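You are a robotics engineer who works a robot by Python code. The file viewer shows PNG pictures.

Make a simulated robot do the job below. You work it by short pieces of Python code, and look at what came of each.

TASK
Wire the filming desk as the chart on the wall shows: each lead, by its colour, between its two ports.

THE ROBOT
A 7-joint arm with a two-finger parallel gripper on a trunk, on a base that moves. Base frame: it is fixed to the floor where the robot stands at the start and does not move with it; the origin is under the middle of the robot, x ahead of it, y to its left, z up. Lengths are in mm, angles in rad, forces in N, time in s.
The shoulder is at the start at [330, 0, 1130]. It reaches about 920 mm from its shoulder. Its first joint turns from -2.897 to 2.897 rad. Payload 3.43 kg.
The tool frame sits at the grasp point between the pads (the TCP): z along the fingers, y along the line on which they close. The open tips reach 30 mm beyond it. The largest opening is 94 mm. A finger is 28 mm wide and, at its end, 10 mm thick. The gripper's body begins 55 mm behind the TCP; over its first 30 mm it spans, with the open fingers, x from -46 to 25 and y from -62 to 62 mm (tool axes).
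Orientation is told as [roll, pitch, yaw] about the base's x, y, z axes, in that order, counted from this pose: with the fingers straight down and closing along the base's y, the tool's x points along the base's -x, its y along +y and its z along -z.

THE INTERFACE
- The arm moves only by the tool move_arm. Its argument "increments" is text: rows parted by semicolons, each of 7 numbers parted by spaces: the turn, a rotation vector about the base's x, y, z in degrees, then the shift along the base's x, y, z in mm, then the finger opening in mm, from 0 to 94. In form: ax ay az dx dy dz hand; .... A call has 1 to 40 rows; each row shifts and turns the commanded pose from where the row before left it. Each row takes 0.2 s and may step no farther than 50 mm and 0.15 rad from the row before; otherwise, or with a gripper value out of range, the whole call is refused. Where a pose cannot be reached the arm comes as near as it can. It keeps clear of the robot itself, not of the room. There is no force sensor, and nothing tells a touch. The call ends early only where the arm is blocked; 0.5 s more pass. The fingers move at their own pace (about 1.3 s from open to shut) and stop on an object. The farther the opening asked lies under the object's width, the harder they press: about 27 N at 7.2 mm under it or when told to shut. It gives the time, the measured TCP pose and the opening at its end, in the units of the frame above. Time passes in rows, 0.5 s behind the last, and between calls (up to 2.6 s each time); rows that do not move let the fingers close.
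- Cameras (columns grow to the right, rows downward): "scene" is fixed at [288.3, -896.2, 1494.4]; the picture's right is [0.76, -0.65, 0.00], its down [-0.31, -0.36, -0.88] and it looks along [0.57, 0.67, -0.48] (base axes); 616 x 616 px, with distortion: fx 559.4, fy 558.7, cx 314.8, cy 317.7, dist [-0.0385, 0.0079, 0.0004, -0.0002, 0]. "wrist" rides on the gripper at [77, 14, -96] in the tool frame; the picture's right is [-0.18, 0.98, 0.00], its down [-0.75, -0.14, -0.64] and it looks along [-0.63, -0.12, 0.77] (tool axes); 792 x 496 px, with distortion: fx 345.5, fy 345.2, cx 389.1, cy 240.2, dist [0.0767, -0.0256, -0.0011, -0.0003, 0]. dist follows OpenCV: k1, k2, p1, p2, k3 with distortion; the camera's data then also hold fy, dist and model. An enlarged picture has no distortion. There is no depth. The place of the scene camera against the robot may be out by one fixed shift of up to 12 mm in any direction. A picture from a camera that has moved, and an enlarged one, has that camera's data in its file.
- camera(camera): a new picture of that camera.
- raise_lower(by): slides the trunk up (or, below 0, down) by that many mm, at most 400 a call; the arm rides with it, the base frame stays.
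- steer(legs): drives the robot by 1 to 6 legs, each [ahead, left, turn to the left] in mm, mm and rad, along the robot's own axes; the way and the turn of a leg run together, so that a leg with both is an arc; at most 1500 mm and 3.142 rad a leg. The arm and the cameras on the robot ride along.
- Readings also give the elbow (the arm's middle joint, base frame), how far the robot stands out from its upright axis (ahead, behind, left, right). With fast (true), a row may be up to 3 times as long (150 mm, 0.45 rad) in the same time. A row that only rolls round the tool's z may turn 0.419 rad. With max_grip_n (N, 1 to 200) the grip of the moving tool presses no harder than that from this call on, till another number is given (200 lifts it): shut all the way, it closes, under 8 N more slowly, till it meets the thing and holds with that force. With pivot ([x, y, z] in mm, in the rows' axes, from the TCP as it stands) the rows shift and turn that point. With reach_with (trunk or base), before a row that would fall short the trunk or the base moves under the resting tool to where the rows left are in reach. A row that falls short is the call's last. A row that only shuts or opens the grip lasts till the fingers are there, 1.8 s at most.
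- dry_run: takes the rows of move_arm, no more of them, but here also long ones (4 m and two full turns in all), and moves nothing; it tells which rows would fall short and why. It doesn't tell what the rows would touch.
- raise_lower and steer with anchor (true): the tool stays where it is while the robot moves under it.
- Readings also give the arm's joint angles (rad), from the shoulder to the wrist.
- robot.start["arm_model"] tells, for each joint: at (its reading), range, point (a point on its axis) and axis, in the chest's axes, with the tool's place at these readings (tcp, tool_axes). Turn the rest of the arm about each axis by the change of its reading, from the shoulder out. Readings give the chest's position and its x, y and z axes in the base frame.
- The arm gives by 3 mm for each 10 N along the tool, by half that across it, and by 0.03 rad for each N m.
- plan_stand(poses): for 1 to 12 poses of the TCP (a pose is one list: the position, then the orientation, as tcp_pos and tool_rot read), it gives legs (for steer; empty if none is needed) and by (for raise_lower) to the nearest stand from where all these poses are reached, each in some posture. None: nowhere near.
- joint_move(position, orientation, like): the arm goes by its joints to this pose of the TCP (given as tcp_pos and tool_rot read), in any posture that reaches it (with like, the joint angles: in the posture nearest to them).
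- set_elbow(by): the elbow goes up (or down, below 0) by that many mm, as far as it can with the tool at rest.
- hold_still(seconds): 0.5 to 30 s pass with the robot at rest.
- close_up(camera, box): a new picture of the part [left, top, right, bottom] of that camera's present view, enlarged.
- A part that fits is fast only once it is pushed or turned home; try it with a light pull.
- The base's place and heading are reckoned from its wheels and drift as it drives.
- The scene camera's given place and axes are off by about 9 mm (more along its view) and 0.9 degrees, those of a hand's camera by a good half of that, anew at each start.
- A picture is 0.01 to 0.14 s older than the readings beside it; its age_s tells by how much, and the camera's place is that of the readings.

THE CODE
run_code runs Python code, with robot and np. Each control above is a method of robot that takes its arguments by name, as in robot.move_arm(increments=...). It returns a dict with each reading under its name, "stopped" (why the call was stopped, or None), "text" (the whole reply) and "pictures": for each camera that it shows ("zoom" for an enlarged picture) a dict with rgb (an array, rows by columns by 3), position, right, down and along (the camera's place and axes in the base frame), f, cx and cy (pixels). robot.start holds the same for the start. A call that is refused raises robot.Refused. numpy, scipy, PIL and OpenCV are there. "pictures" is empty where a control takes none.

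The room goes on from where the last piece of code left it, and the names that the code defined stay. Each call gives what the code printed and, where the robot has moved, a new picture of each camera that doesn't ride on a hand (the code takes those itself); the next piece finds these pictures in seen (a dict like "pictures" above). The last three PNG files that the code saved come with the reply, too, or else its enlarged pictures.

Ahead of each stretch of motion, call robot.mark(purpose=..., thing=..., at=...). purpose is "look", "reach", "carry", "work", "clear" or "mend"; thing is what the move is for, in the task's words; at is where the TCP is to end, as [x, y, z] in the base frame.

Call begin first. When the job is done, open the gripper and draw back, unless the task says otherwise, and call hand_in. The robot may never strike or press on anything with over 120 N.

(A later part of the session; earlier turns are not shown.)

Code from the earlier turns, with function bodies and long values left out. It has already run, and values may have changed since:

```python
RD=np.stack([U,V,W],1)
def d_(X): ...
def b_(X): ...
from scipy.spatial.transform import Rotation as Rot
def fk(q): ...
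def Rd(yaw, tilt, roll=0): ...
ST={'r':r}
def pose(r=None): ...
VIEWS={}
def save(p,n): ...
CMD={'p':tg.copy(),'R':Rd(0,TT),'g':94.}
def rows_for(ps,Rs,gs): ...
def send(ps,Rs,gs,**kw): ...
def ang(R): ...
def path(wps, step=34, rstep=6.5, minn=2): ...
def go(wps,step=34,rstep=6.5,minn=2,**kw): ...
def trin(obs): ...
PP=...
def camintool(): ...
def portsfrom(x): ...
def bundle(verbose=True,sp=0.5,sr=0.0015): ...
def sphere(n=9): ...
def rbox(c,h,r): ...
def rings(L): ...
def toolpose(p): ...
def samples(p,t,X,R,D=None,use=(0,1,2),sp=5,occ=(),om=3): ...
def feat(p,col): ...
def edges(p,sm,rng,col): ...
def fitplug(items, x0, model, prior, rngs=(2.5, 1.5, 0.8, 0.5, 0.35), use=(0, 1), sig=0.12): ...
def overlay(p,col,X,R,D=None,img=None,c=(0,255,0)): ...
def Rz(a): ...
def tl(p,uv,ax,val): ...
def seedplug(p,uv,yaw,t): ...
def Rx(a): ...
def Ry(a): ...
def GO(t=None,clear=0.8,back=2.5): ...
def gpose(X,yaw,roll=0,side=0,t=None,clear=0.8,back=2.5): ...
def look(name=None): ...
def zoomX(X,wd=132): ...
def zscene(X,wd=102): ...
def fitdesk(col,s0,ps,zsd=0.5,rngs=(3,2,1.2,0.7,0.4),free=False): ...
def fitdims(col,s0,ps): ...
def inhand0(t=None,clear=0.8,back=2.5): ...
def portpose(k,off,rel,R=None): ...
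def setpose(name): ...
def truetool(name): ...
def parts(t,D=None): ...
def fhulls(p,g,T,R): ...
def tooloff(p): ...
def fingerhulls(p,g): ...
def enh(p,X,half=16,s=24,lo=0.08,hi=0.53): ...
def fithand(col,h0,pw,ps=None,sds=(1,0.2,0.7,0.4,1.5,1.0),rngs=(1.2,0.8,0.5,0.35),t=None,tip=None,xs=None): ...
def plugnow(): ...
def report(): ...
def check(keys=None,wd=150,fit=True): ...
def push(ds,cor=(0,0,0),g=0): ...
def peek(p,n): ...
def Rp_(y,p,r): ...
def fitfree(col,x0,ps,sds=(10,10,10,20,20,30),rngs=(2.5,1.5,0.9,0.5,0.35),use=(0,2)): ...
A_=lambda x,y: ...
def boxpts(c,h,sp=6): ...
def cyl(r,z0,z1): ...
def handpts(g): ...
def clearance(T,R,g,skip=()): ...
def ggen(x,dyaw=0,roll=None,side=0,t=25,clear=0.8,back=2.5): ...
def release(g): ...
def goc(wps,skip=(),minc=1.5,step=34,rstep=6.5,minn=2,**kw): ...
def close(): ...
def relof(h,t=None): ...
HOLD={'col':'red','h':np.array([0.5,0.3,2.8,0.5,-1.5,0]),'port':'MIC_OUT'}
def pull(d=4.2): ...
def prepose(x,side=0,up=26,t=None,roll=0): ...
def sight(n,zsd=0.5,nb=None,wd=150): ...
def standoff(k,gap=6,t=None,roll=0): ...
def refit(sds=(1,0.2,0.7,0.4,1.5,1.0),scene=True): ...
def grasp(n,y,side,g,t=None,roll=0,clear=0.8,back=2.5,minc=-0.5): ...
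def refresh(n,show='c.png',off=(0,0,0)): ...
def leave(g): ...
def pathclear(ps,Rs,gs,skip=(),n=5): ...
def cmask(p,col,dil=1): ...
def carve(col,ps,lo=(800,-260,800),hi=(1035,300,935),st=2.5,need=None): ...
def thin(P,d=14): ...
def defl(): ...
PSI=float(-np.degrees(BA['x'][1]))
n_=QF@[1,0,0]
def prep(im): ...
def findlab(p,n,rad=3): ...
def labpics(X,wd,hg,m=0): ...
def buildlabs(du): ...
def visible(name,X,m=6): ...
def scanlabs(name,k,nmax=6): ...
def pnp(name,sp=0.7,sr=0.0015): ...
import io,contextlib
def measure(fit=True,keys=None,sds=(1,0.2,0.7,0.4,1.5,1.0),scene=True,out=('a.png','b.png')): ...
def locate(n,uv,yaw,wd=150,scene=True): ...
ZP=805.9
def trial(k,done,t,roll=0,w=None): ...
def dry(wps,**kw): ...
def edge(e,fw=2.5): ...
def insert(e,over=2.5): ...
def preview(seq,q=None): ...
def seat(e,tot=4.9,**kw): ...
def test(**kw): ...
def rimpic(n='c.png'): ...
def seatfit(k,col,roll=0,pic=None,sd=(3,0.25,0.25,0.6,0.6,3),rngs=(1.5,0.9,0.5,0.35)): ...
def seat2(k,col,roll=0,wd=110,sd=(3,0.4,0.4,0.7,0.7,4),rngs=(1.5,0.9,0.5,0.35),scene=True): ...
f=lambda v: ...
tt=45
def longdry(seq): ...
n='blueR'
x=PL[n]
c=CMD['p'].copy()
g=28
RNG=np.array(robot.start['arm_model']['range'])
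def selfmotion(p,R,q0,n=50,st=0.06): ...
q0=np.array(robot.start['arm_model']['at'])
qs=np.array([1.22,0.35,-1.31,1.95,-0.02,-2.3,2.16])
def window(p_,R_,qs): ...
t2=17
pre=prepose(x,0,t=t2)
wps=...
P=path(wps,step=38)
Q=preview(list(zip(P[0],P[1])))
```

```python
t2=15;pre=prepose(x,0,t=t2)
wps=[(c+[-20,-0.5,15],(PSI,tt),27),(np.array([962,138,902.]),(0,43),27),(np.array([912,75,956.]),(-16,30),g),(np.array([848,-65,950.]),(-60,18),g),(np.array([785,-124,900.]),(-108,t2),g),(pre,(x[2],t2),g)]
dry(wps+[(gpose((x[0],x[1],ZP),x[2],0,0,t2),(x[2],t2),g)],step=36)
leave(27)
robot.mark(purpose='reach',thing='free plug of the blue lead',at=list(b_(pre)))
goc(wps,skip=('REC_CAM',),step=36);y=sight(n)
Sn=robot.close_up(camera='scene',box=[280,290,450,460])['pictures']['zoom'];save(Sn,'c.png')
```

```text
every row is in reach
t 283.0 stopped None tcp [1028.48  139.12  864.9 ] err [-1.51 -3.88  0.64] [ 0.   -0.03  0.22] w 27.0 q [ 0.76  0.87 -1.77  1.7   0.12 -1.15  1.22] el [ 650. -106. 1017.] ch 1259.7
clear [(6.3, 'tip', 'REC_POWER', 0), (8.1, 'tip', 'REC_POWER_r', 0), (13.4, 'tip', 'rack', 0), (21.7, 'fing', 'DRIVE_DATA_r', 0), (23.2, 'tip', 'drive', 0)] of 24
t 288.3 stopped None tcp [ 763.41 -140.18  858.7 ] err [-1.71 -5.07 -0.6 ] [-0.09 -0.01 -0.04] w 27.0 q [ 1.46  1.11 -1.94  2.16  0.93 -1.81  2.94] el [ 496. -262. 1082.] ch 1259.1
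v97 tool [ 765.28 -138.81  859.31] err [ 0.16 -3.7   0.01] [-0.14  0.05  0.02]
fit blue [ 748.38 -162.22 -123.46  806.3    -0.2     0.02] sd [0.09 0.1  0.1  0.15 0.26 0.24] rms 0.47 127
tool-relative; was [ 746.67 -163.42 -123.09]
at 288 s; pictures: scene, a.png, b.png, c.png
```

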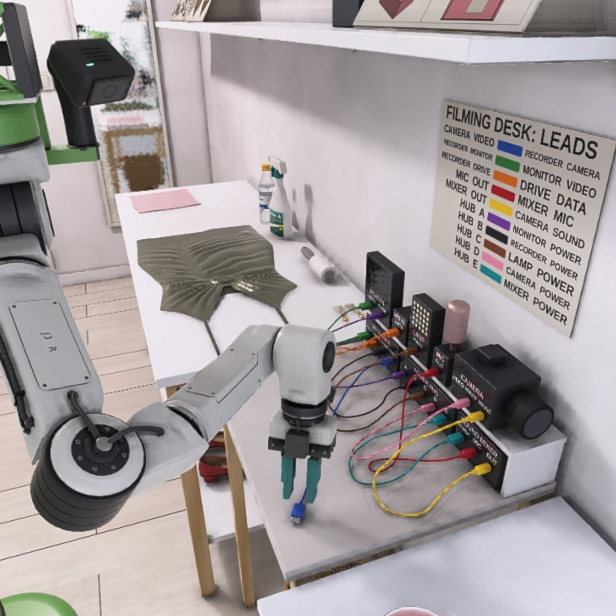

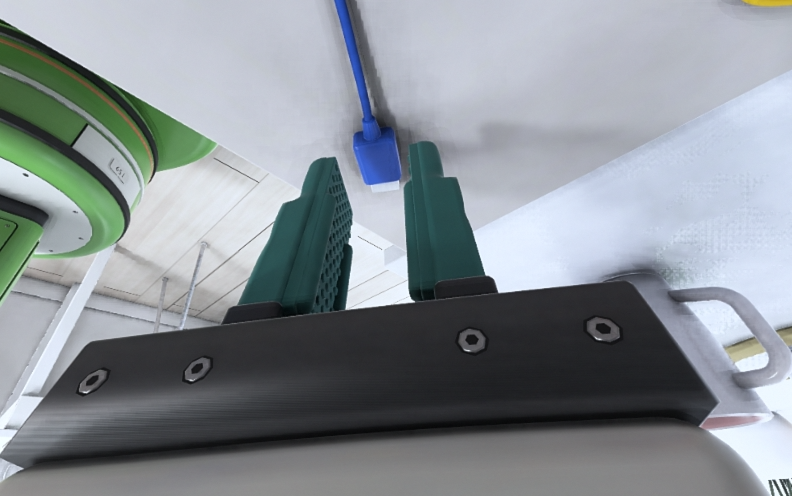

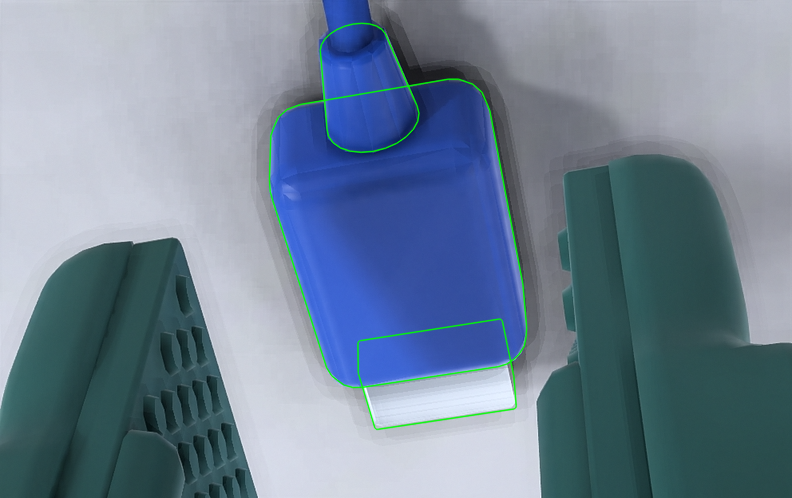

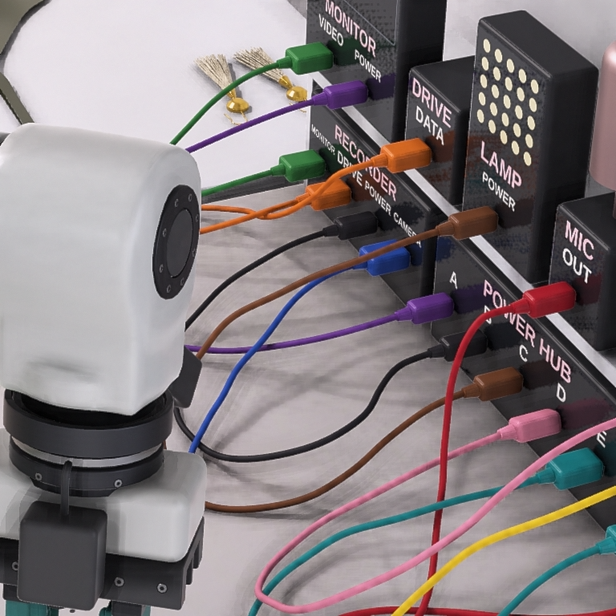

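```python
y[3]-=0.2;r=grasp(n,y,0,g,t=t2,back=3.0)
assert 17<r['gripper_width']<19
G=standoff('CAM_VIDEO');c=CMD['p'].copy();print(G)
wps=[(c+[3,8,18],(y[2]+7,t2),0),(np.array([775,-70,872.]),(-76,t2),0),(np.array([812,-22,925.]),(-42,t2),0),(np.array([905,-55,972.]),(-16,t2),0),(np.array([982,-84,958.]),(-2,t2),0),(G+[-10,2,2],(PSI,t2),0),(G+[0,2.5,0],(PSI,t2),0)]
P=path(wps);pathclear(*P);dry(wps);print(preview(list(zip(P[0],P[1])))[[0,4,8,12,16,-1]])
```

```text
clear [(1.3, 'tip', 'desk', 3), (27.0, 'fing', 'desk', 3), (80.6, 'rail', 'desk', 3), (92.5, 'cam', 'desk', 3), (93.2, 'motor', 'desk', 3)] of 4
t 289.5 stopped None tcp [ 760.78 -141.75  832.9 ] err [-0.83 -3.49 -0.6 ] [ 0.07  0.02 -0.05] w 27.0 q [ 1.48  1.07 -1.99  2.12  0.88 -1.77  2.93] el [ 488. -258. 1068.] ch 1259.1
t 290.3 stopped None tcp [ 761.15 -143.42  833.1 ] err [-0.46 -5.16 -0.4 ] [ 0.07  0.02 -0.05] w 18.0 q [ 1.47  1.07 -1.99  2.12  0.88 -1.77  2.93] el [ 490. -261. 1070.] ch 1259.1
[1028.25  -89.12  944.29]
clear [(8.3, 'tip', 'desk', 0), (11.6, 'motor', 'mic', 21), (14.9, 'tip', 'CAM_POWER', 20), (17.0, 'tip', 'camera', 21), (17.4, 'tip', 'CAM_POWER_r', 20)] of 22
every row is in reach
[[ 1.46  1.09 -1.98  2.14  0.89 -1.78  2.91]
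 [ 1.4   1.17 -2.04  2.26  0.85 -1.72  2.66]
 [ 1.31  1.26 -2.1   2.35  0.8  -1.64  2.38]
 [ 1.21  1.37 -2.02  2.4   0.87 -1.54  2.05]
 [ 1.16  1.53 -1.87  2.18  1.1  -1.3   1.41]
 [ 0.95  1.5  -1.85  1.64  1.29 -1.1   0.78]]
at 290 s; pictures: scene
```

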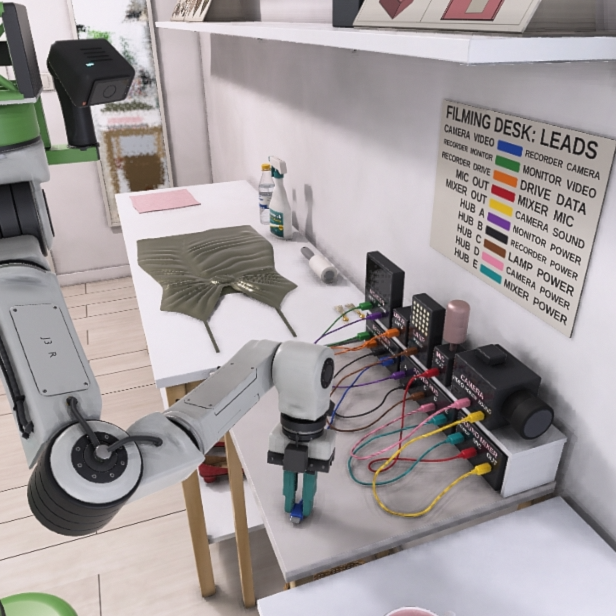

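```python
robot.mark(purpose='carry',thing='blue lead to CAMERA VIDEO',at=list(b_(G)))
goc(wps,minc=-0.5);e=measure(sds=(1,0.2,0.7,0.4,0.8,1.0))
```

```text
clear [(8.3, 'tip', 'desk', 0), (11.6, 'motor', 'mic', 21), (14.9, 'tip', 'CAM_POWER', 20), (17.0, 'tip', 'camera', 21), (17.4, 'tip', 'CAM_POWER_r', 20)] of 22
t 295.2 stopped None tcp [1026.82  -90.68  943.5 ] err [-1.43 -4.06 -0.79] [-0.06  0.1   0.09] w 18.0 q [ 0.95  1.49 -1.85  1.64  1.28 -1.11  0.77] el [ 670. -225. 1221.] ch 1261.5
v98 tool [1029.    -89.73  943.44] err [ 0.75 -3.11 -0.86] [-0.02 -0.1   0.03]
rims [] labels ['MIC_OUT', 'CAM_SOUND', 'HUB_D', 'HUB_C', 'MIX_OUT', 'HUB_B']
pnp 6 [-1.   -1.12  0.19] [-0.05  0.03  0.03] res 1.59
hand blue [ 1.69  0.   -0.04 -0.37 -0.35  0.27] sd [0.05 0.05 0.07 0.13 0.13 0.44] rms 0.78 117
plug front [-13.18  -1.94  -1.  ] tip [-5.18 -1.99 -0.97] yaw,pitch,roll [-0.36 -0.22  0.25]
at 295 s; pictures: scene, b.png, a.png
```

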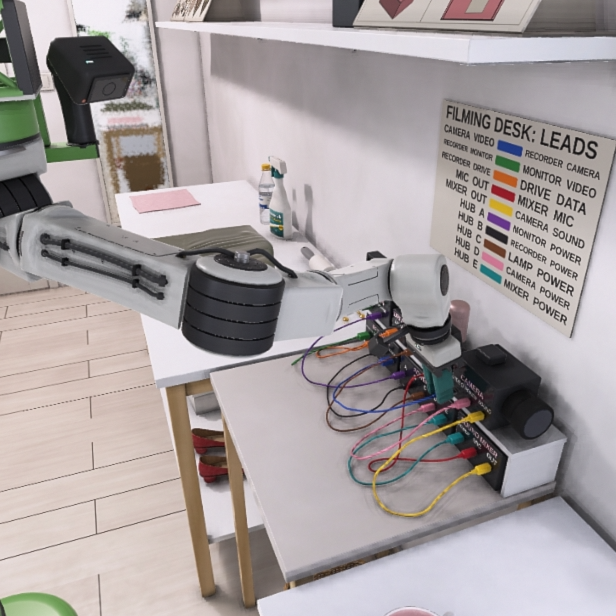

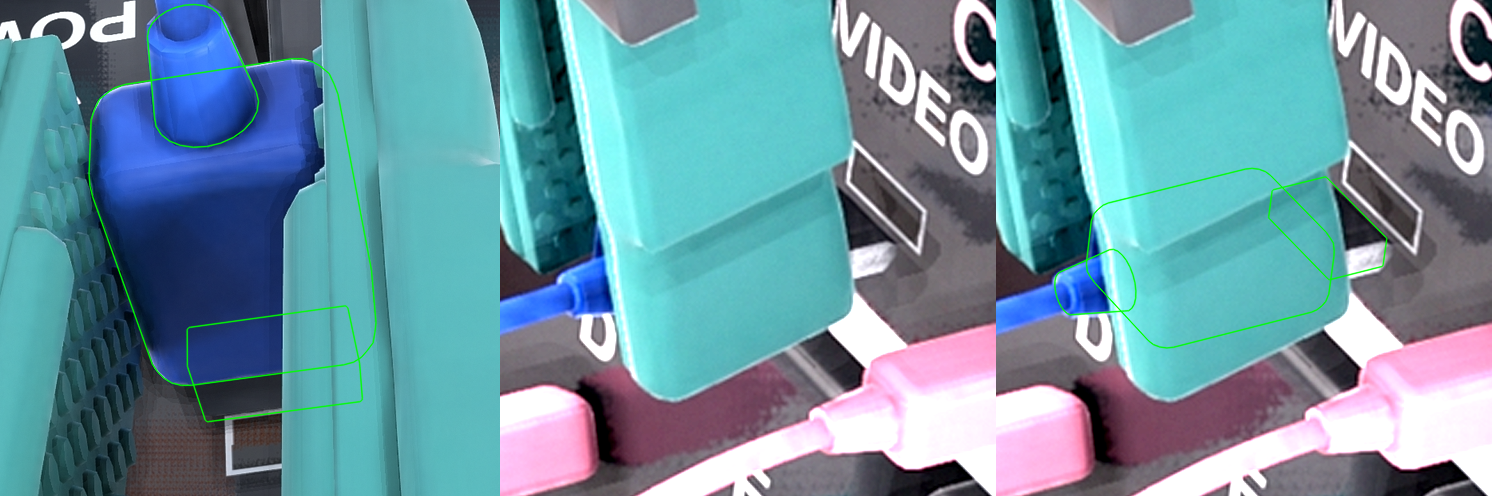

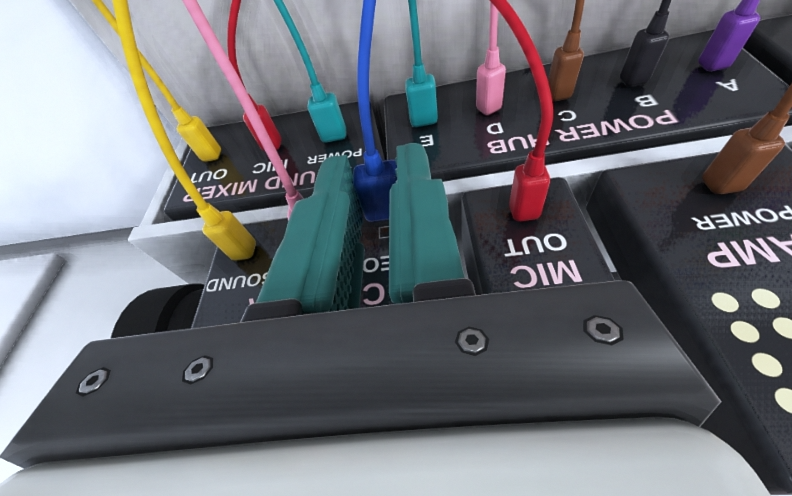

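```python
e=edge(e,2.4)
if np.abs(e[1][1:]).max()<1.2: e=seat(e,tot=5.3,sds=(1,0.2,0.7,0.4,0.8,1.0))
```

```text
t 295.8 stopped None tcp [1030.95  -89.76  944.2 ] err [ 0.31 -5.13 -1.07] [-0.06  0.22 -0.02] w 18.0 q [ 0.94  1.52 -1.86  1.64  1.31 -1.1   0.78] el [ 670. -222. 1228.] ch 1256.5
v99 tool [1030.9   -88.52  945.56] err [ 0.26 -3.89  0.29] [ 0.03 -0.14  0.05]
rims [] labels ['MIC_OUT', 'MIX_POWER', 'CAM_SOUND', 'HUB_D', 'HUB_C', 'MIX_OUT']
pnp 6 [-0.44 -0.27 -0.31] [-0.05 -0.   -0.03] res 0.69
hand blue [ 2.04 -0.18 -0.6  -0.76  0.4  -0.37] sd [0.05 0.04 0.06 0.11 0.12 0.45] rms 0.71 115
plug front [-10.33  -0.19   0.12] tip [-2.33 -0.3   0.04] yaw,pitch,roll [-0.76  0.54 -0.38]
t 297.5 stopped None tcp [1042.04  -87.54  944.9 ] err [-4.   -3.31 -0.31] [-0.01  0.79 -0.06] w 18.0 q [ 0.91  1.51 -1.85  1.57  1.33 -1.11  0.74] el [ 686. -213. 1224.] ch 1256.4
v100 tool [1041.69  -88.67  946.27] err [-4.36 -4.44  1.06] [-0.12 -0.8  -0.09]
rims [] labels ['MIC_OUT', 'HUB_E', 'MIX_POWER', 'CAM_SOUND', 'HUB_D', 'HUB_C']
pnp 6 [-0.26  0.22 -1.08] [-0.01 -0.04  0.05] res 1.55
hand blue [ 1.82 -0.14 -0.28 -0.71 -0.03 -0.34] sd [0.05 0.06 0.09 0.14 0.2  0.45] rms 0.62 115
plug front [0.19 0.19 0.15] tip [8.19 0.08 0.05] yaw,pitch,roll [-0.78  0.73 -0.45]
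deflection 4.6 with standoff grip [ 0.41  0.15 -0.18]
t 298.1 stopped None tcp [1041.76  -87.64  944.6 ] err [ 1.5  -3.36 -0.61] [-0.11  0.1   0.08] w 18.0 q [ 0.92  1.51 -1.85  1.59  1.32 -1.1   0.75] el [ 678. -216. 1222.] ch 1257.0
v101 tool [1041.73  -87.58  945.55] err [ 1.48 -3.29  0.34] [-0.02 -0.18 -0.15]
rims [] labels ['MIC_OUT', 'HUB_E', 'MIX_POWER', 'CAM_SOUND', 'HUB_D', 'HUB_C']
pnp 6 [-0.35 -0.93 -0.33] [0.04 0.1  0.02] res 1.32
hand blue [ 2.16 -0.31 -0.83 -0.93  0.71 -0.6 ] sd [0.05 0.06 0.09 0.14 0.19 0.47] rms 0.73 113
plug front [ 0.54  0.02 -0.4 ] tip [ 8.53 -0.11 -0.54] yaw,pitch,roll [-0.94  0.99 -0.73]
deflection -1.0
HELD CAM_VIDEO
at 298 s; pictures: scene, a.png, b.png, c.png
```

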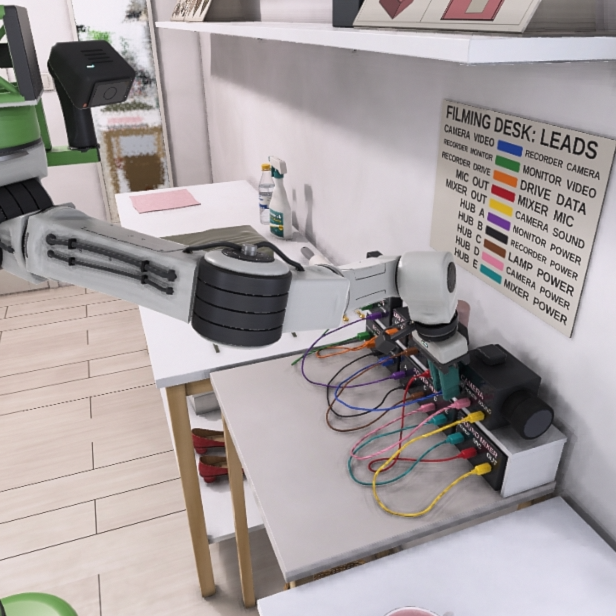

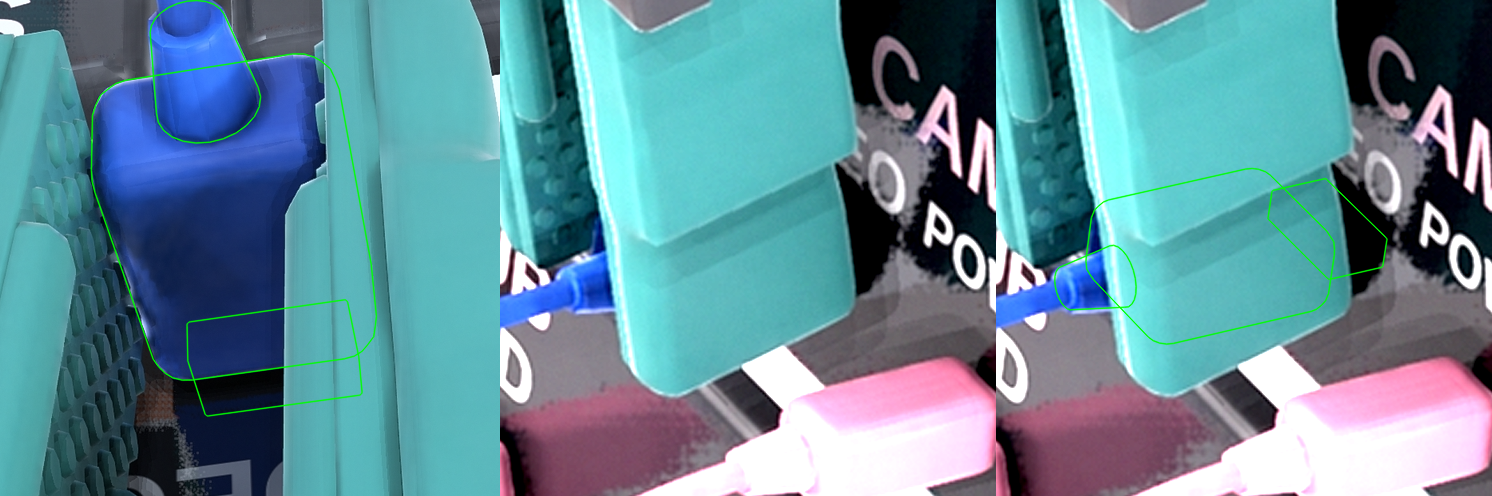

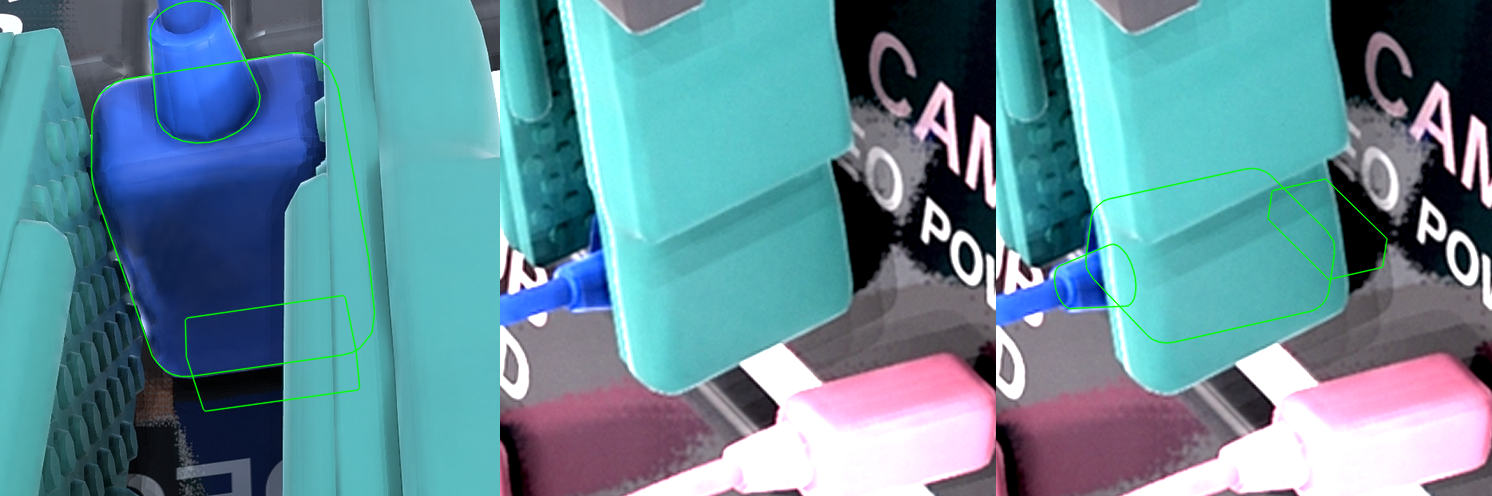

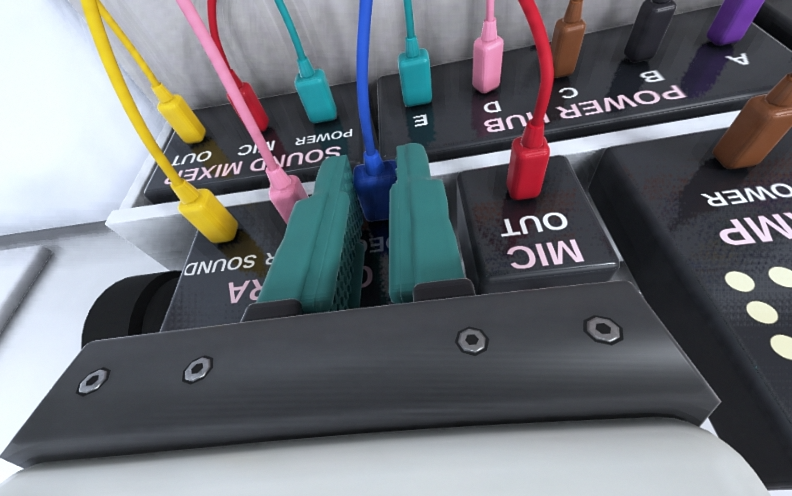

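```python
for v,d in VIEWS.items():
    try: T_,R_=tooloff(d['full'])
    except Exception as ex: continue
    if T_[0]>1005 and abs(T_[1]+163)<8 and T_[2]<880 or (T_[0]>1005 and abs(T_[1]+30)<8 and T_[2]>930) or (T_[0]>1005 and abs(T_[1]+202)<8):
        print(v,'tool',T_.round(2),'ang',np.round(ang(R_),2),'tipfront',(T_+R_@relof(np.zeros(6))[0]).round(2),'read',np.round(d['T'],2),len(d['z']))
o=[seat2(k,cc,scene=s) for k,cc,s in [('MIX_OUT','yellow',True),('MIX_MIC','red',True),('MIX_POWER','teal',True),('CAM_SOUND','yellow',True)]]
save(np.hstack([i[1] for i in o]),'a.png')
ims=[]
for k in ['MIX_OUT','MIX_MIC','CAM_SOUND']:
    sz=zscene(PP[k]);q=enh(sz,PP[k]+[-3,0,0],12,22,lo=0.02,hi=0.45);ims.append(q['rgb'])
save(np.hstack(ims),'b.png')
```

```text
v3 tool [1016.65 -162.69  867.32] ang [ 0.5  25.05  0.1 ] tipfront [1044.54 -162.4   839.43] read [1016.16 -163.98  867.  ] 7
v4 tool [1029.81 -163.5   866.86] ang [ 0.53 24.96  0.09] tipfront [1057.65 -163.19  838.93] read [1029.45 -164.07  866.8 ] 4
v5 tool [1039.28 -163.32  867.1 ] ang [ 0.49 24.59  0.18] tipfront [1066.95 -162.99  839.  ] read [1039.41 -163.75  866.6 ] 4
v6 tool [1039.57 -163.25  866.62] ang [ 0.56 25.04  0.16] tipfront [1067.45 -162.9   838.74] read [1039.28 -163.69  866.3 ] 5
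v9 tool [1016.5   -29.63  941.53] ang [ 0.21 24.87  0.13] tipfront [1044.31  -29.47  913.56] read [1016.11  -29.57  940.7 ] 12
v10 tool [1038.27  -29.87  941.6 ] ang [ 0.47 24.77  0.11] tipfront [1066.03  -29.59  913.58] read [1039.31  -30.72  941.7 ] 12
v11 tool [1038.23  -29.83  941.3 ] ang [ 0.43 25.24  0.09] tipfront [1066.21  -29.57  913.51] read [1039.19  -30.66  941.4 ] 11
v71 tool [1020.22 -206.49  866.04] ang [ 0.54 24.92 -0.18] tipfront [1048.05 -206.32  838.1 ] read [1021.04 -205.52  865.6 ] 4
v72 tool [1021.47 -201.68  867.27] ang [ 0.43 24.97 -0.14] tipfront [1049.33 -201.54  839.35] read [1021.43 -202.73  867.1 ] 4
v73 tool [1037.84 -202.65  867.48] ang [ 0.52 24.36 -0.17] tipfront [1065.4  -202.48  839.27] read [1037.36 -201.89  867.1 ] 4
v74 tool [1038.92 -202.65  867.63] ang [ 0.42 24.16 -0.16] tipfront [1066.38 -202.53  839.32] read [1039.71 -202.55  866.4 ] 4
v75 tool [1038.31 -202.52  867.16] ang [ 0.31 25.1  -0.36] tipfront [1066.22 -202.54  839.3 ] read [1039.27 -202.49  865.9 ] 4
MIX_OUT yellow offset [ 0.32  0.   -0.09] ang [-0.16 -0.59 -1.09] sd [0.02 0.02 0.03] rms 0.52 255
MIX_MIC red offset [-0.09  0.02  0.05] ang [-0.12 -0.55  1.3 ] sd [0.03 0.02 0.04] rms 0.48 240
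MIX_POWER teal offset [ 0.17 -0.22 -0.05] ang [ 0.17 -0.43 -0.24] sd [0.03 0.02 0.04] rms 0.49 221
CAM_SOUND yellow offset [0.38 0.06 0.03] ang [ 0.19 -0.1  -0.62] sd [0.03 0.03 0.03] rms 0.53 235
at 298 s; pictures: a.png, b.png
```

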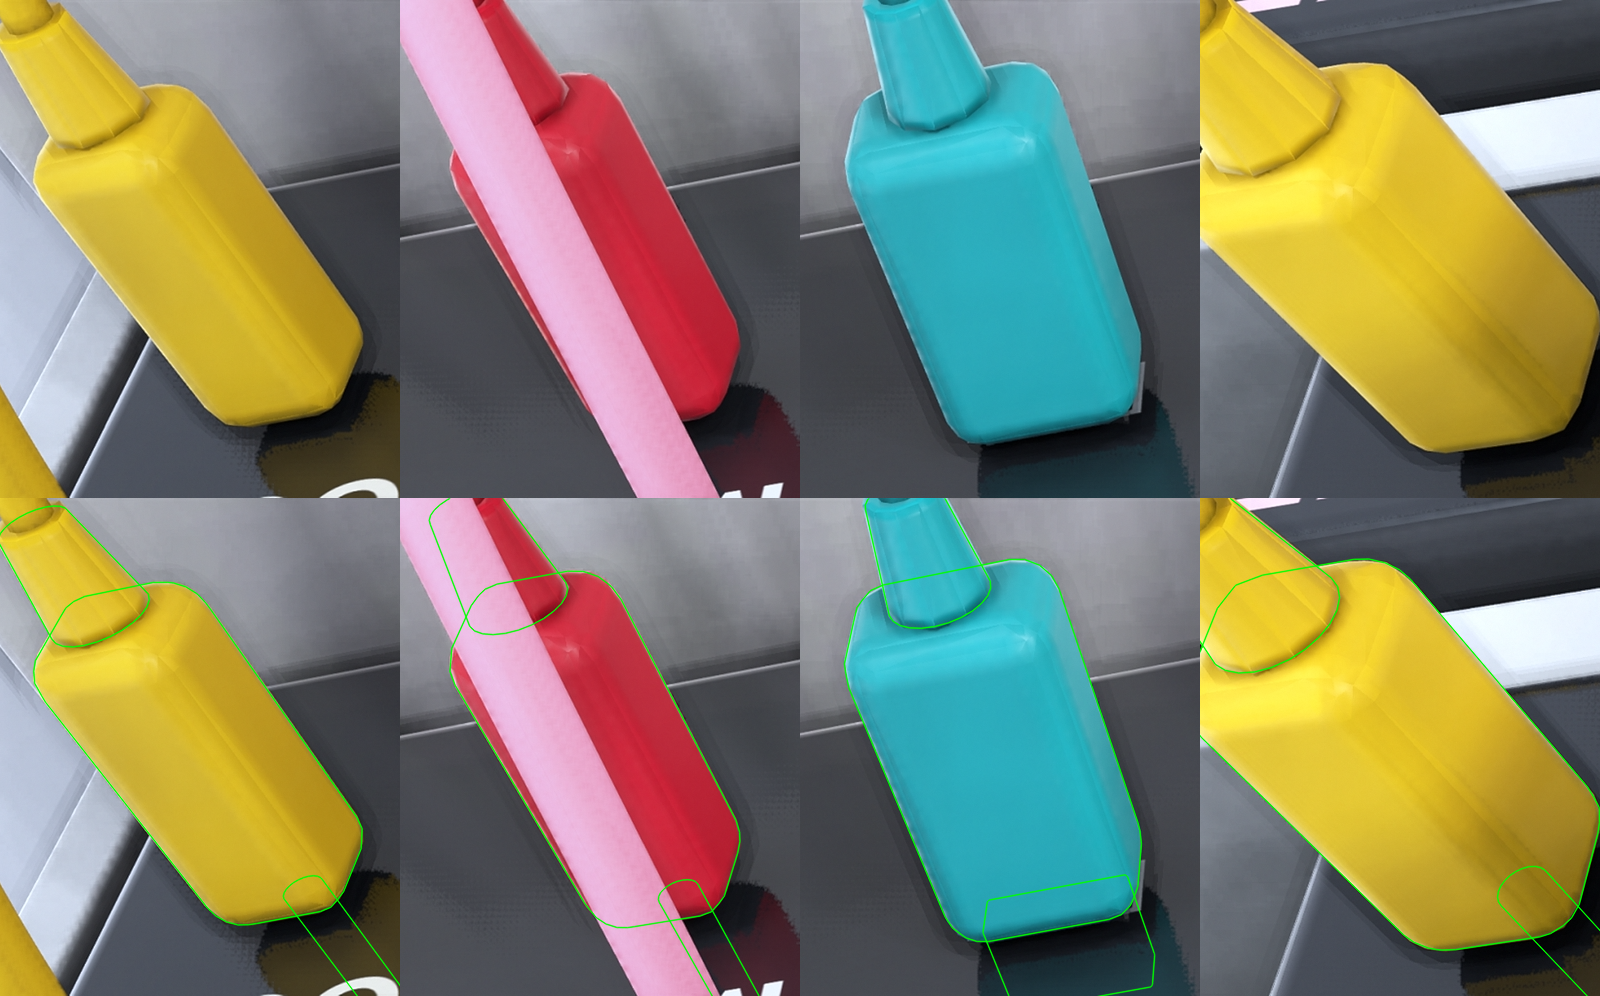

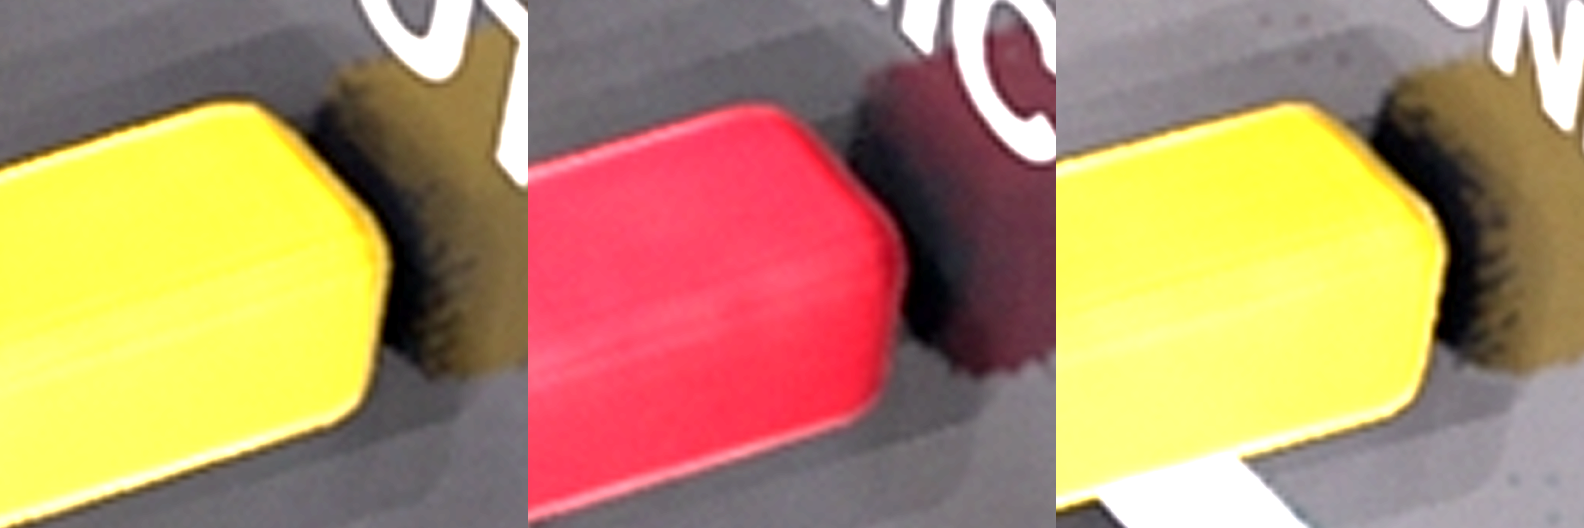

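```python
Sn=robot.close_up(camera='scene',box=[340,370,510,540])['pictures']['zoom'];save(Sn,'a.png')
for col,lo,hi in [('yellow',(900,-230,800),(1035,-100,930)),('pink',(900,-170,840),(1035,-60,930)),('red',(900,-200,800),(1035,-100,860)),('teal',(900,-190,800),(1035,-100,860))]:
    print(col,thin(carve(col,[Sn,f('v101') if callable(f) else VIEWS['v101']['full']],lo=lo,hi=hi,st=1.5),9).tolist())
    print(col,'v81',thin(carve(col,[Sn,VIEWS['v81']['full']],lo=lo,hi=hi,st=1.5),9).tolist())
for t3 in (33,36,40):
    rel=relof(np.array([1.0,0,0,0,0,0]),t3);R=Rd(PSI,t3);T=portpose('MIX_MIC',0,rel,R);print(t3,T.round(1),clearance(T,R,25,skip=('MIX_MIC',))[:7])
```

```text
yellow [[1031.0, -214.0, 849.0], [1031.0, -211.0, 853.0], [1030.0, -203.0, 838.0], [1030.0, -165.0, 917.0], [1030.0, -154.0, 905.0], [1026.0, -211.0, 847.0], [1023.0, -164.0, 915.0], [1023.0, -153.0, 903.0], [1021.0, -211.0, 848.0], [1022.0, -203.0, 836.0], [1019.0, -156.0, 906.0], [1016.0, -210.0, 844.0], [1014.0, -204.0, 836.0], [1015.0, -164.0, 914.0], [1014.0, -154.0, 903.0], [1010.0, -204.0, 832.0], [1010.0, -157.0, 907.0], [1008.0, -209.0, 840.0], [1006.0, -163.0, 911.0], [1006.0, -155.0, 902.0], [1003.0, -207.0, 833.0], [998.0, -209.0, 835.0], [998.0, -161.0, 907.0], [999.0, -207.0, 829.0], [996.0, -156.0, 901.0], [990.0, -160.0, 905.0], [987.0, -157.0, 900.0], [982.0, -158.0, 902.0]]
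yellow v81 [[1030.0, -203.0, 838.0], [1030.0, -165.0, 918.0], [1033.0, -168.0, 926.0], [1025.0, -164.0, 914.0], [1025.0, -203.0, 837.0], [1024.0, -204.0, 840.0], [1020.0, -165.0, 916.0], [1016.0, -163.0, 912.0], [1011.0, -164.0, 914.0], [1006.0, -163.0, 910.0], [1004.0, -173.0, 922.0], [1002.0, -164.0, 913.0], [997.0, -162.0, 908.0], [997.0, -174.0, 922.0], [992.0, -162.0, 910.0], [990.0, -174.0, 920.0], [992.0, -161.0, 905.0], [987.0, -175.0, 923.0], [988.0, -161.0, 910.0], [982.0, -175.0, 920.0], [978.0, -174.0, 923.0]]
pink [[1031.0, -126.0, 916.0], [1028.0, -122.0, 912.0], [1027.0, -122.0, 921.0], [1022.0, -122.0, 924.0], [1022.0, -122.0, 916.0], [1020.0, -127.0, 915.0], [1019.0, -118.0, 924.0], [1016.0, -123.0, 910.0], [1014.0, -123.0, 921.0], [1010.0, -127.0, 913.0], [1012.0, -120.0, 914.0], [1011.0, -119.0, 926.0], [1006.0, -126.0, 908.0], [1007.0, -120.0, 922.0], [1004.0, -126.0, 917.0], [1002.0, -128.0, 911.0], [1001.0, -121.0, 926.0], [1001.0, -122.0, 916.0], [998.0, -120.0, 922.0], [996.0, -128.0, 907.0], [996.0, -124.0, 918.0], [993.0, -120.0, 925.0], [990.0, -128.0, 908.0], [987.0, -128.0, 902.0], [987.0, -122.0, 919.0], [985.0, -119.0, 925.0], [984.0, -131.0, 905.0], [981.0, -121.0, 918.0], [979.0, -120.0, 924.0], [980.0, -116.0, 924.0]]
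pink v81 [[1031.0, -132.0, 924.0], [1030.0, -126.0, 916.0], [1028.0, -123.0, 910.0], [1031.0, -63.0, 877.0], [1024.0, -127.0, 923.0], [1026.0, -69.0, 883.0], [1021.0, -131.0, 927.0], [1020.0, -126.0, 914.0], [1017.0, -128.0, 925.0], [1021.0, -73.0, 888.0], [1014.0, -125.0, 910.0], [1013.0, -128.0, 920.0], [1012.0, -72.0, 904.0], [1008.0, -130.0, 926.0], [1007.0, -127.0, 912.0], [1007.0, -80.0, 910.0], [1003.0, -129.0, 922.0], [1003.0, -126.0, 906.0], [1003.0, -85.0, 915.0], [998.0, -131.0, 926.0], [998.0, -128.0, 911.0], [998.0, -93.0, 921.0], [995.0, -130.0, 921.0], [994.0, -98.0, 926.0], [990.0, -131.0, 926.0], [985.0, -132.0, 926.0], [984.0, -134.0, 928.0]]
red [[1030.0, -162.0, 836.0], [1020.0, -161.0, 835.0], [1012.0, -159.0, 834.0], [1007.0, -156.0, 832.0]]
red v81 [[1032.0, -164.0, 840.0], [1034.0, -166.0, 846.0]]
teal [[1031.0, -123.0, 838.0], [1023.0, -123.0, 836.0], [1017.0, -124.0, 836.0], [1012.0, -124.0, 833.0], [1010.0, -126.0, 836.0]]
teal v81 [[1032.0, -131.0, 852.0], [1032.0, -132.0, 858.0]]
33 [1035.7 -162.9  865.7] [(3.4, 'tip', 'rack'), (8.0, 'motor', 'CAM_SOUND_r'), (8.5, 'rail', 'CAM_POWER_r'), (8.5, 'rail', 'CAM_SOUND_r'), (9.5, 'tip', 'MIX_POWER'), (9.9, 'motor', 'CAM_SOUND'), (10.1, 'fing', 'CAM_POWER_r')]
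36 [1034.8 -162.9  865.4] [(3.4, 'tip', 'rack'), (9.5, 'tip', 'MIX_POWER'), (9.9, 'motor', 'CAM_SOUND_r'), (11.5, 'tip', 'MIX_OUT'), (11.7, 'rail', 'CAM_POWER_r'), (11.7, 'rail', 'CAM_SOUND_r'), (12.2, 'motor', 'CAM_SOUND')]
40 [1033.8 -162.9  864.9] [(3.4, 'tip', 'rack'), (9.5, 'tip', 'MIX_POWER'), (11.5, 'tip', 'MIX_OUT'), (12.3, 'motor', 'CAM_SOUND_r'), (14.0, 'tip', 'MIX_OUT_r'), (14.0, 'tip', 'MIX_POWER_r'), (15.4, 'motor', 'CAM_SOUND')]
at 298 s; pictures: a.png
```

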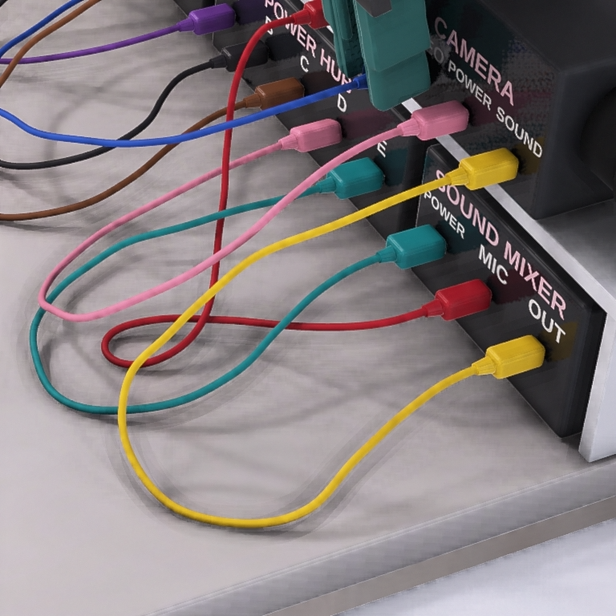

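```python
t3=35;g=24;c=CMD['p'].copy();h0=np.array([1.2,0,2.0,0,0,0]);R3=Rd(PSI,t3);GT=portpose('MIX_MIC',0,relof(h0,t3),R3);ax=-R3[:,2];off=np.array([0,3.2,0.3]);print(GT,ax)
wps=[(c+[-10,0,24],(PSI,16),27),(np.array([1003,-118,978.]),(PSI,25),g),(GT+ax*104+off+[0,1,0],(PSI,t3-1),g),(GT+ax*60+off+[0,0.5,0],(PSI,t3),g),(GT+ax*21+off,(PSI,t3),g)]
P=path(wps,step=24);pathclear(*P,skip=('CAM_VIDEO',));dry(wps+[(GT+off,(PSI,t3),g)],step=24);print(preview(list(zip(P[0],P[1])))[[0,4,8,-1]])
leave(27)
robot.mark(purpose='reach',thing='red plug in MIXER MIC',at=list(b_(GT)))
goc(wps,skip=('CAM_VIDEO',),step=24)
HOLD.clear();HOLD.update(col='red',port='MIX_MIC',t=t3,h=h0.copy(),rel=relof(h0,t3))
name,keys=check();print('labels',scanlabs(name,'MIX_MIC'));pnp(name);T1,R1=tooloff(VIEWS[name]['full']);print('tool',T1,'to go',GT-T1,'cmd err',T1-CMD['p'],ang(R1))
save(VIEWS[name]['full'],'a.png');save(zscene(np.array([1020,-160,880.]),102),'b.png')
```

```text
[1034.89 -162.86  863.54] [-0.57 -0.01  0.82]
clear [(6.0, 'motor', 'mic', 0), (7.5, 'tip', 'camera', 0), (10.0, 'tip', 'MIX_MIC_r', 10), (11.2, 'tip', 'MIX_MIC', 10), (12.2, 'fing', 'CAM_POWER_r', 8)] of 11
every row is in reach
[[ 0.93  1.52 -1.84  1.63  1.32 -1.11  0.77]
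 [ 1.24  1.49 -1.89  1.92  0.96 -0.93  0.9 ]
 [ 1.23  1.33 -1.95  1.74  0.77 -0.79  0.87]
 [ 1.19  1.3  -1.96  1.66  0.77 -0.75  0.85]]
t 298.9 stopped None tcp [1040.94  -87.72  944.8 ] err [-0.32 -3.45 -0.41] [-0.11  0.1  -0.04] w 26.6 q [ 0.92  1.51 -1.85  1.59  1.31 -1.1   0.76] el [ 680. -215. 1224.] ch 1257.1
clear [(6.0, 'motor', 'mic', 0), (6.9, 'tip', 'camera', 0), (7.3, 'tip', 'mic', 0), (10.0, 'tip', 'MIX_MIC_r', 10), (11.2, 'tip', 'MIX_MIC', 10)] of 11
t 301.4 stopped None tcp [1020.95 -162.82  880.7 ] err [-1.89 -3.06 -0.34] [ 0.14  0.05 -0.02] w 24.1 q [ 1.19  1.29 -1.95  1.65  0.78 -0.76  0.83] el [ 589. -260. 1143.] ch 1258.8
v102 tool [1021.6  -162.2   881.02] err [-1.24 -2.43 -0.02] [-0.01 -0.01  0.04]
labels ['HUB_E', 'HUB_D']
pnp 2 [-0.35 -0.64 -0.07] [ 0.01  0.01 -0.01] res 0.92
tool [1021.25 -162.85  880.93] to go [ 13.64  -0.02 -17.39] cmd err [-1.59 -3.08 -0.11] [ 0.48 34.98  0.05]
at 301 s; pictures: scene, a.png, b.png
```

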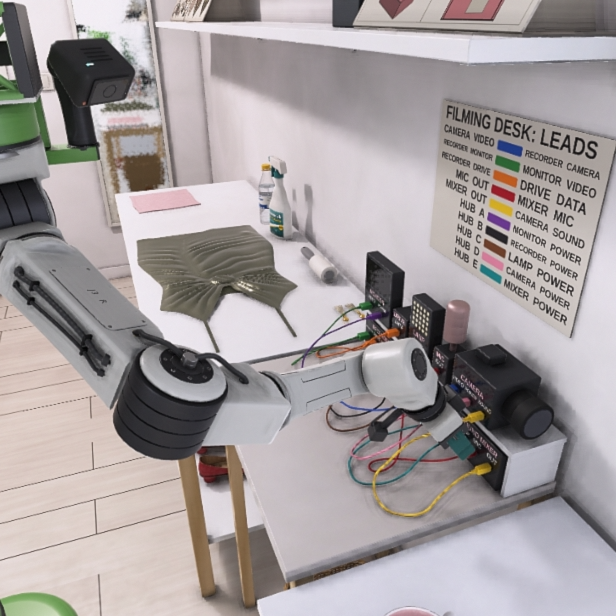

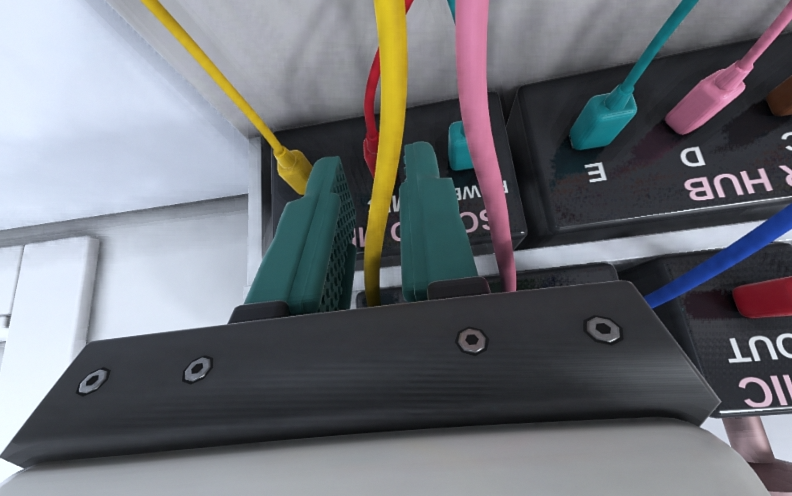

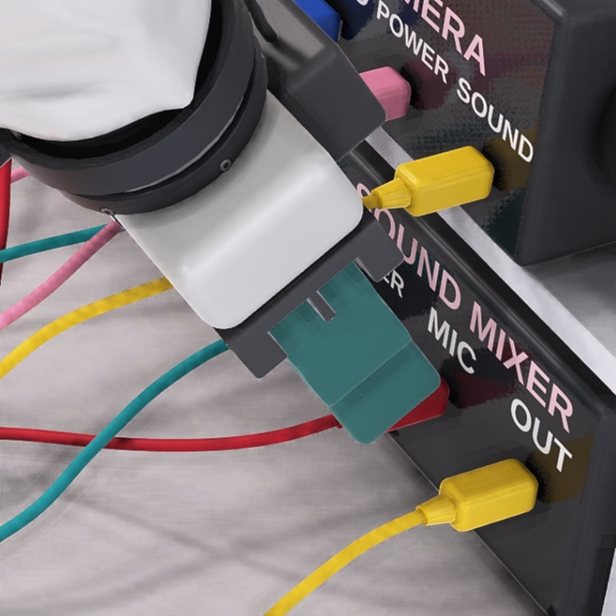

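```python
p1=CMD['p']+[13.0,0,-17.0]
goc([(p1,(PSI,t3),21)],skip=('MIX_MIC',),step=10);close()
def where():
    name,keys=check()
    with contextlib.redirect_stdout(io.StringIO()): lb=scanlabs(name,'MIX_MIC');pnp(name)
    T1,R1=tooloff(VIEWS[name]['full']);F=Rz(PSI).T@(T1+R1@relof(h0,t3)[0]-PP['MIX_MIC']);print(lb,'grip point',F,'cmd err',T1-CMD['p'],'ang',ang(R1));return F,T1,R1
F0,T1,R1=where();print(clearance(T1,R1,11,skip=('MIX_MIC',))[:4])
save(VIEWS[ST['v']]['full'],'a.png');z0=zscene(np.array([1035,-160,870.]),102);save(z0,'b.png')
```

```text
clear [(2.7, 'tip', 'rack', 3), (7.5, 'motor', 'CAM_SOUND_r', 3), (7.7, 'tip', 'MIX_POWER', 1), (9.3, 'rail', 'CAM_POWER_r', 3), (9.3, 'rail', 'CAM_SOUND_r', 3)] of 4
t 302.8 stopped None tcp [1034.65 -163.19  862.6 ] err [-1.19 -3.43 -1.44] [0.19 0.17 0.12] w 21.2 q [ 1.15  1.26 -1.95  1.57  0.78 -0.72  0.81] el [ 601. -248. 1133.] ch 1258.8
t 303.8 stopped None tcp [1034.87 -163.22  862.2 ] err [-0.97 -3.45 -1.84] [0.19 0.17 0.12] w 10.8 q [ 1.15  1.26 -1.95  1.57  0.79 -0.72  0.81] el [ 603. -247. 1134.] ch 1258.8
v103 tool [1035.51 -163.27  863.17] err [-0.34 -3.5  -0.87] [-0.02 -0.27  0.1 ]
['HUB_E', 'HUB_D'] grip point [-0.12 -0.28 -0.32] cmd err [-0.95 -3.43 -0.67] ang [ 0.51 34.73  0.1 ]
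[(3.7, 'tip', 'rack'), (7.6, 'motor', 'CAM_SOUND_r'), (9.6, 'motor', 'CAM_SOUND'), (9.8, 'rail', 'CAM_SOUND_r')]
at 304 s; pictures: scene, a.png, b.png
```

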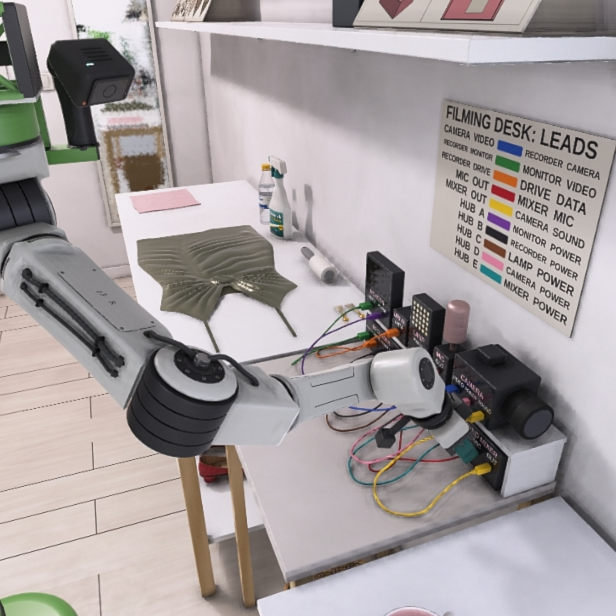

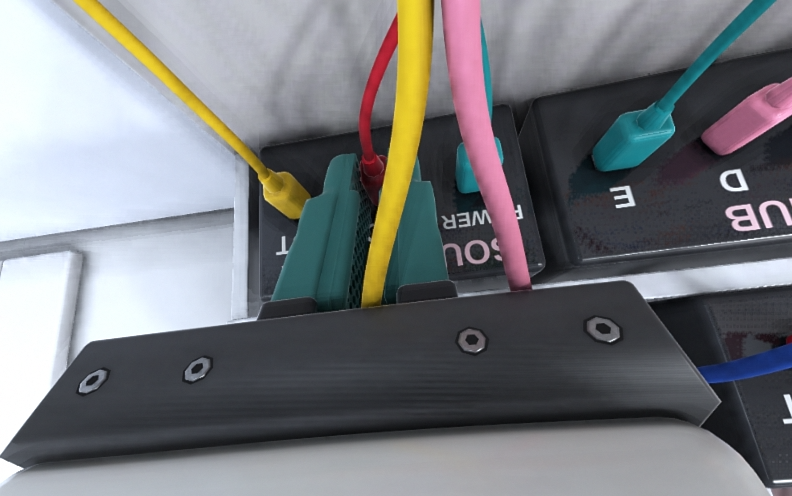

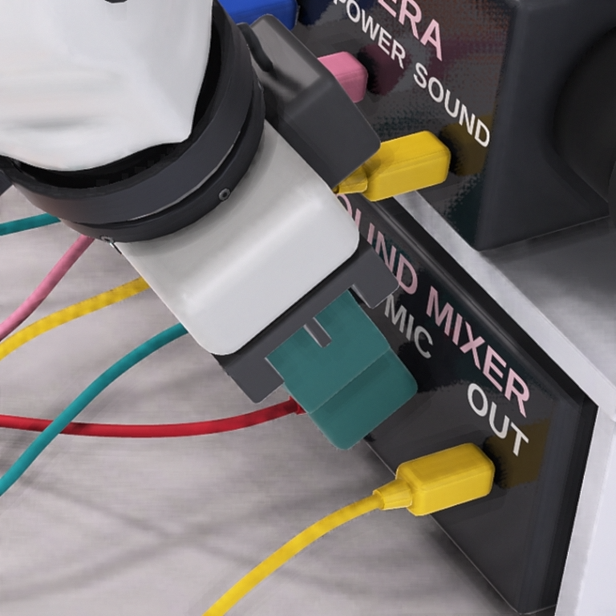

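```python
Xr=PP['MIX_MIC']+[-31,0,0];e0_=enh(zscene(Xr),Xr,10,24,lo=0.0,hi=0.8)['rgb']
robot.mark(purpose='work',thing='red lead into MIXER MIC',at=list(b_(T1+n_*0.5)))
push([2.5,4.8,6.0]);F1,T1,R1=where();e1_=enh(zscene(Xr),Xr,10,24,lo=0.0,hi=0.8)['rgb'];print('defl',defl())
save(np.hstack([e0_,e1_]),'a.png')
```

```text
t 304.6 stopped None tcp [1035.86 -163.62  862.4 ] err [-5.98 -3.9  -1.64] [ 0.14  0.68 -0.08] w 10.8 q [ 1.14  1.26 -1.95  1.56  0.8  -0.73  0.8 ] el [ 606. -248. 1134.] ch 1259.6
v104 tool [1034.19 -163.05  864.08] err [-7.66 -3.33  0.04] [-0.29 -0.7   0.18]
['HUB_E', 'HUB_D'] grip point [-0.42 -0.53 -0.12] cmd err [-7.05 -3.56 -0.23] ang [ 0.2 34.3  0.1]
defl 7.085463890747171
at 305 s; pictures: scene, a.png
```

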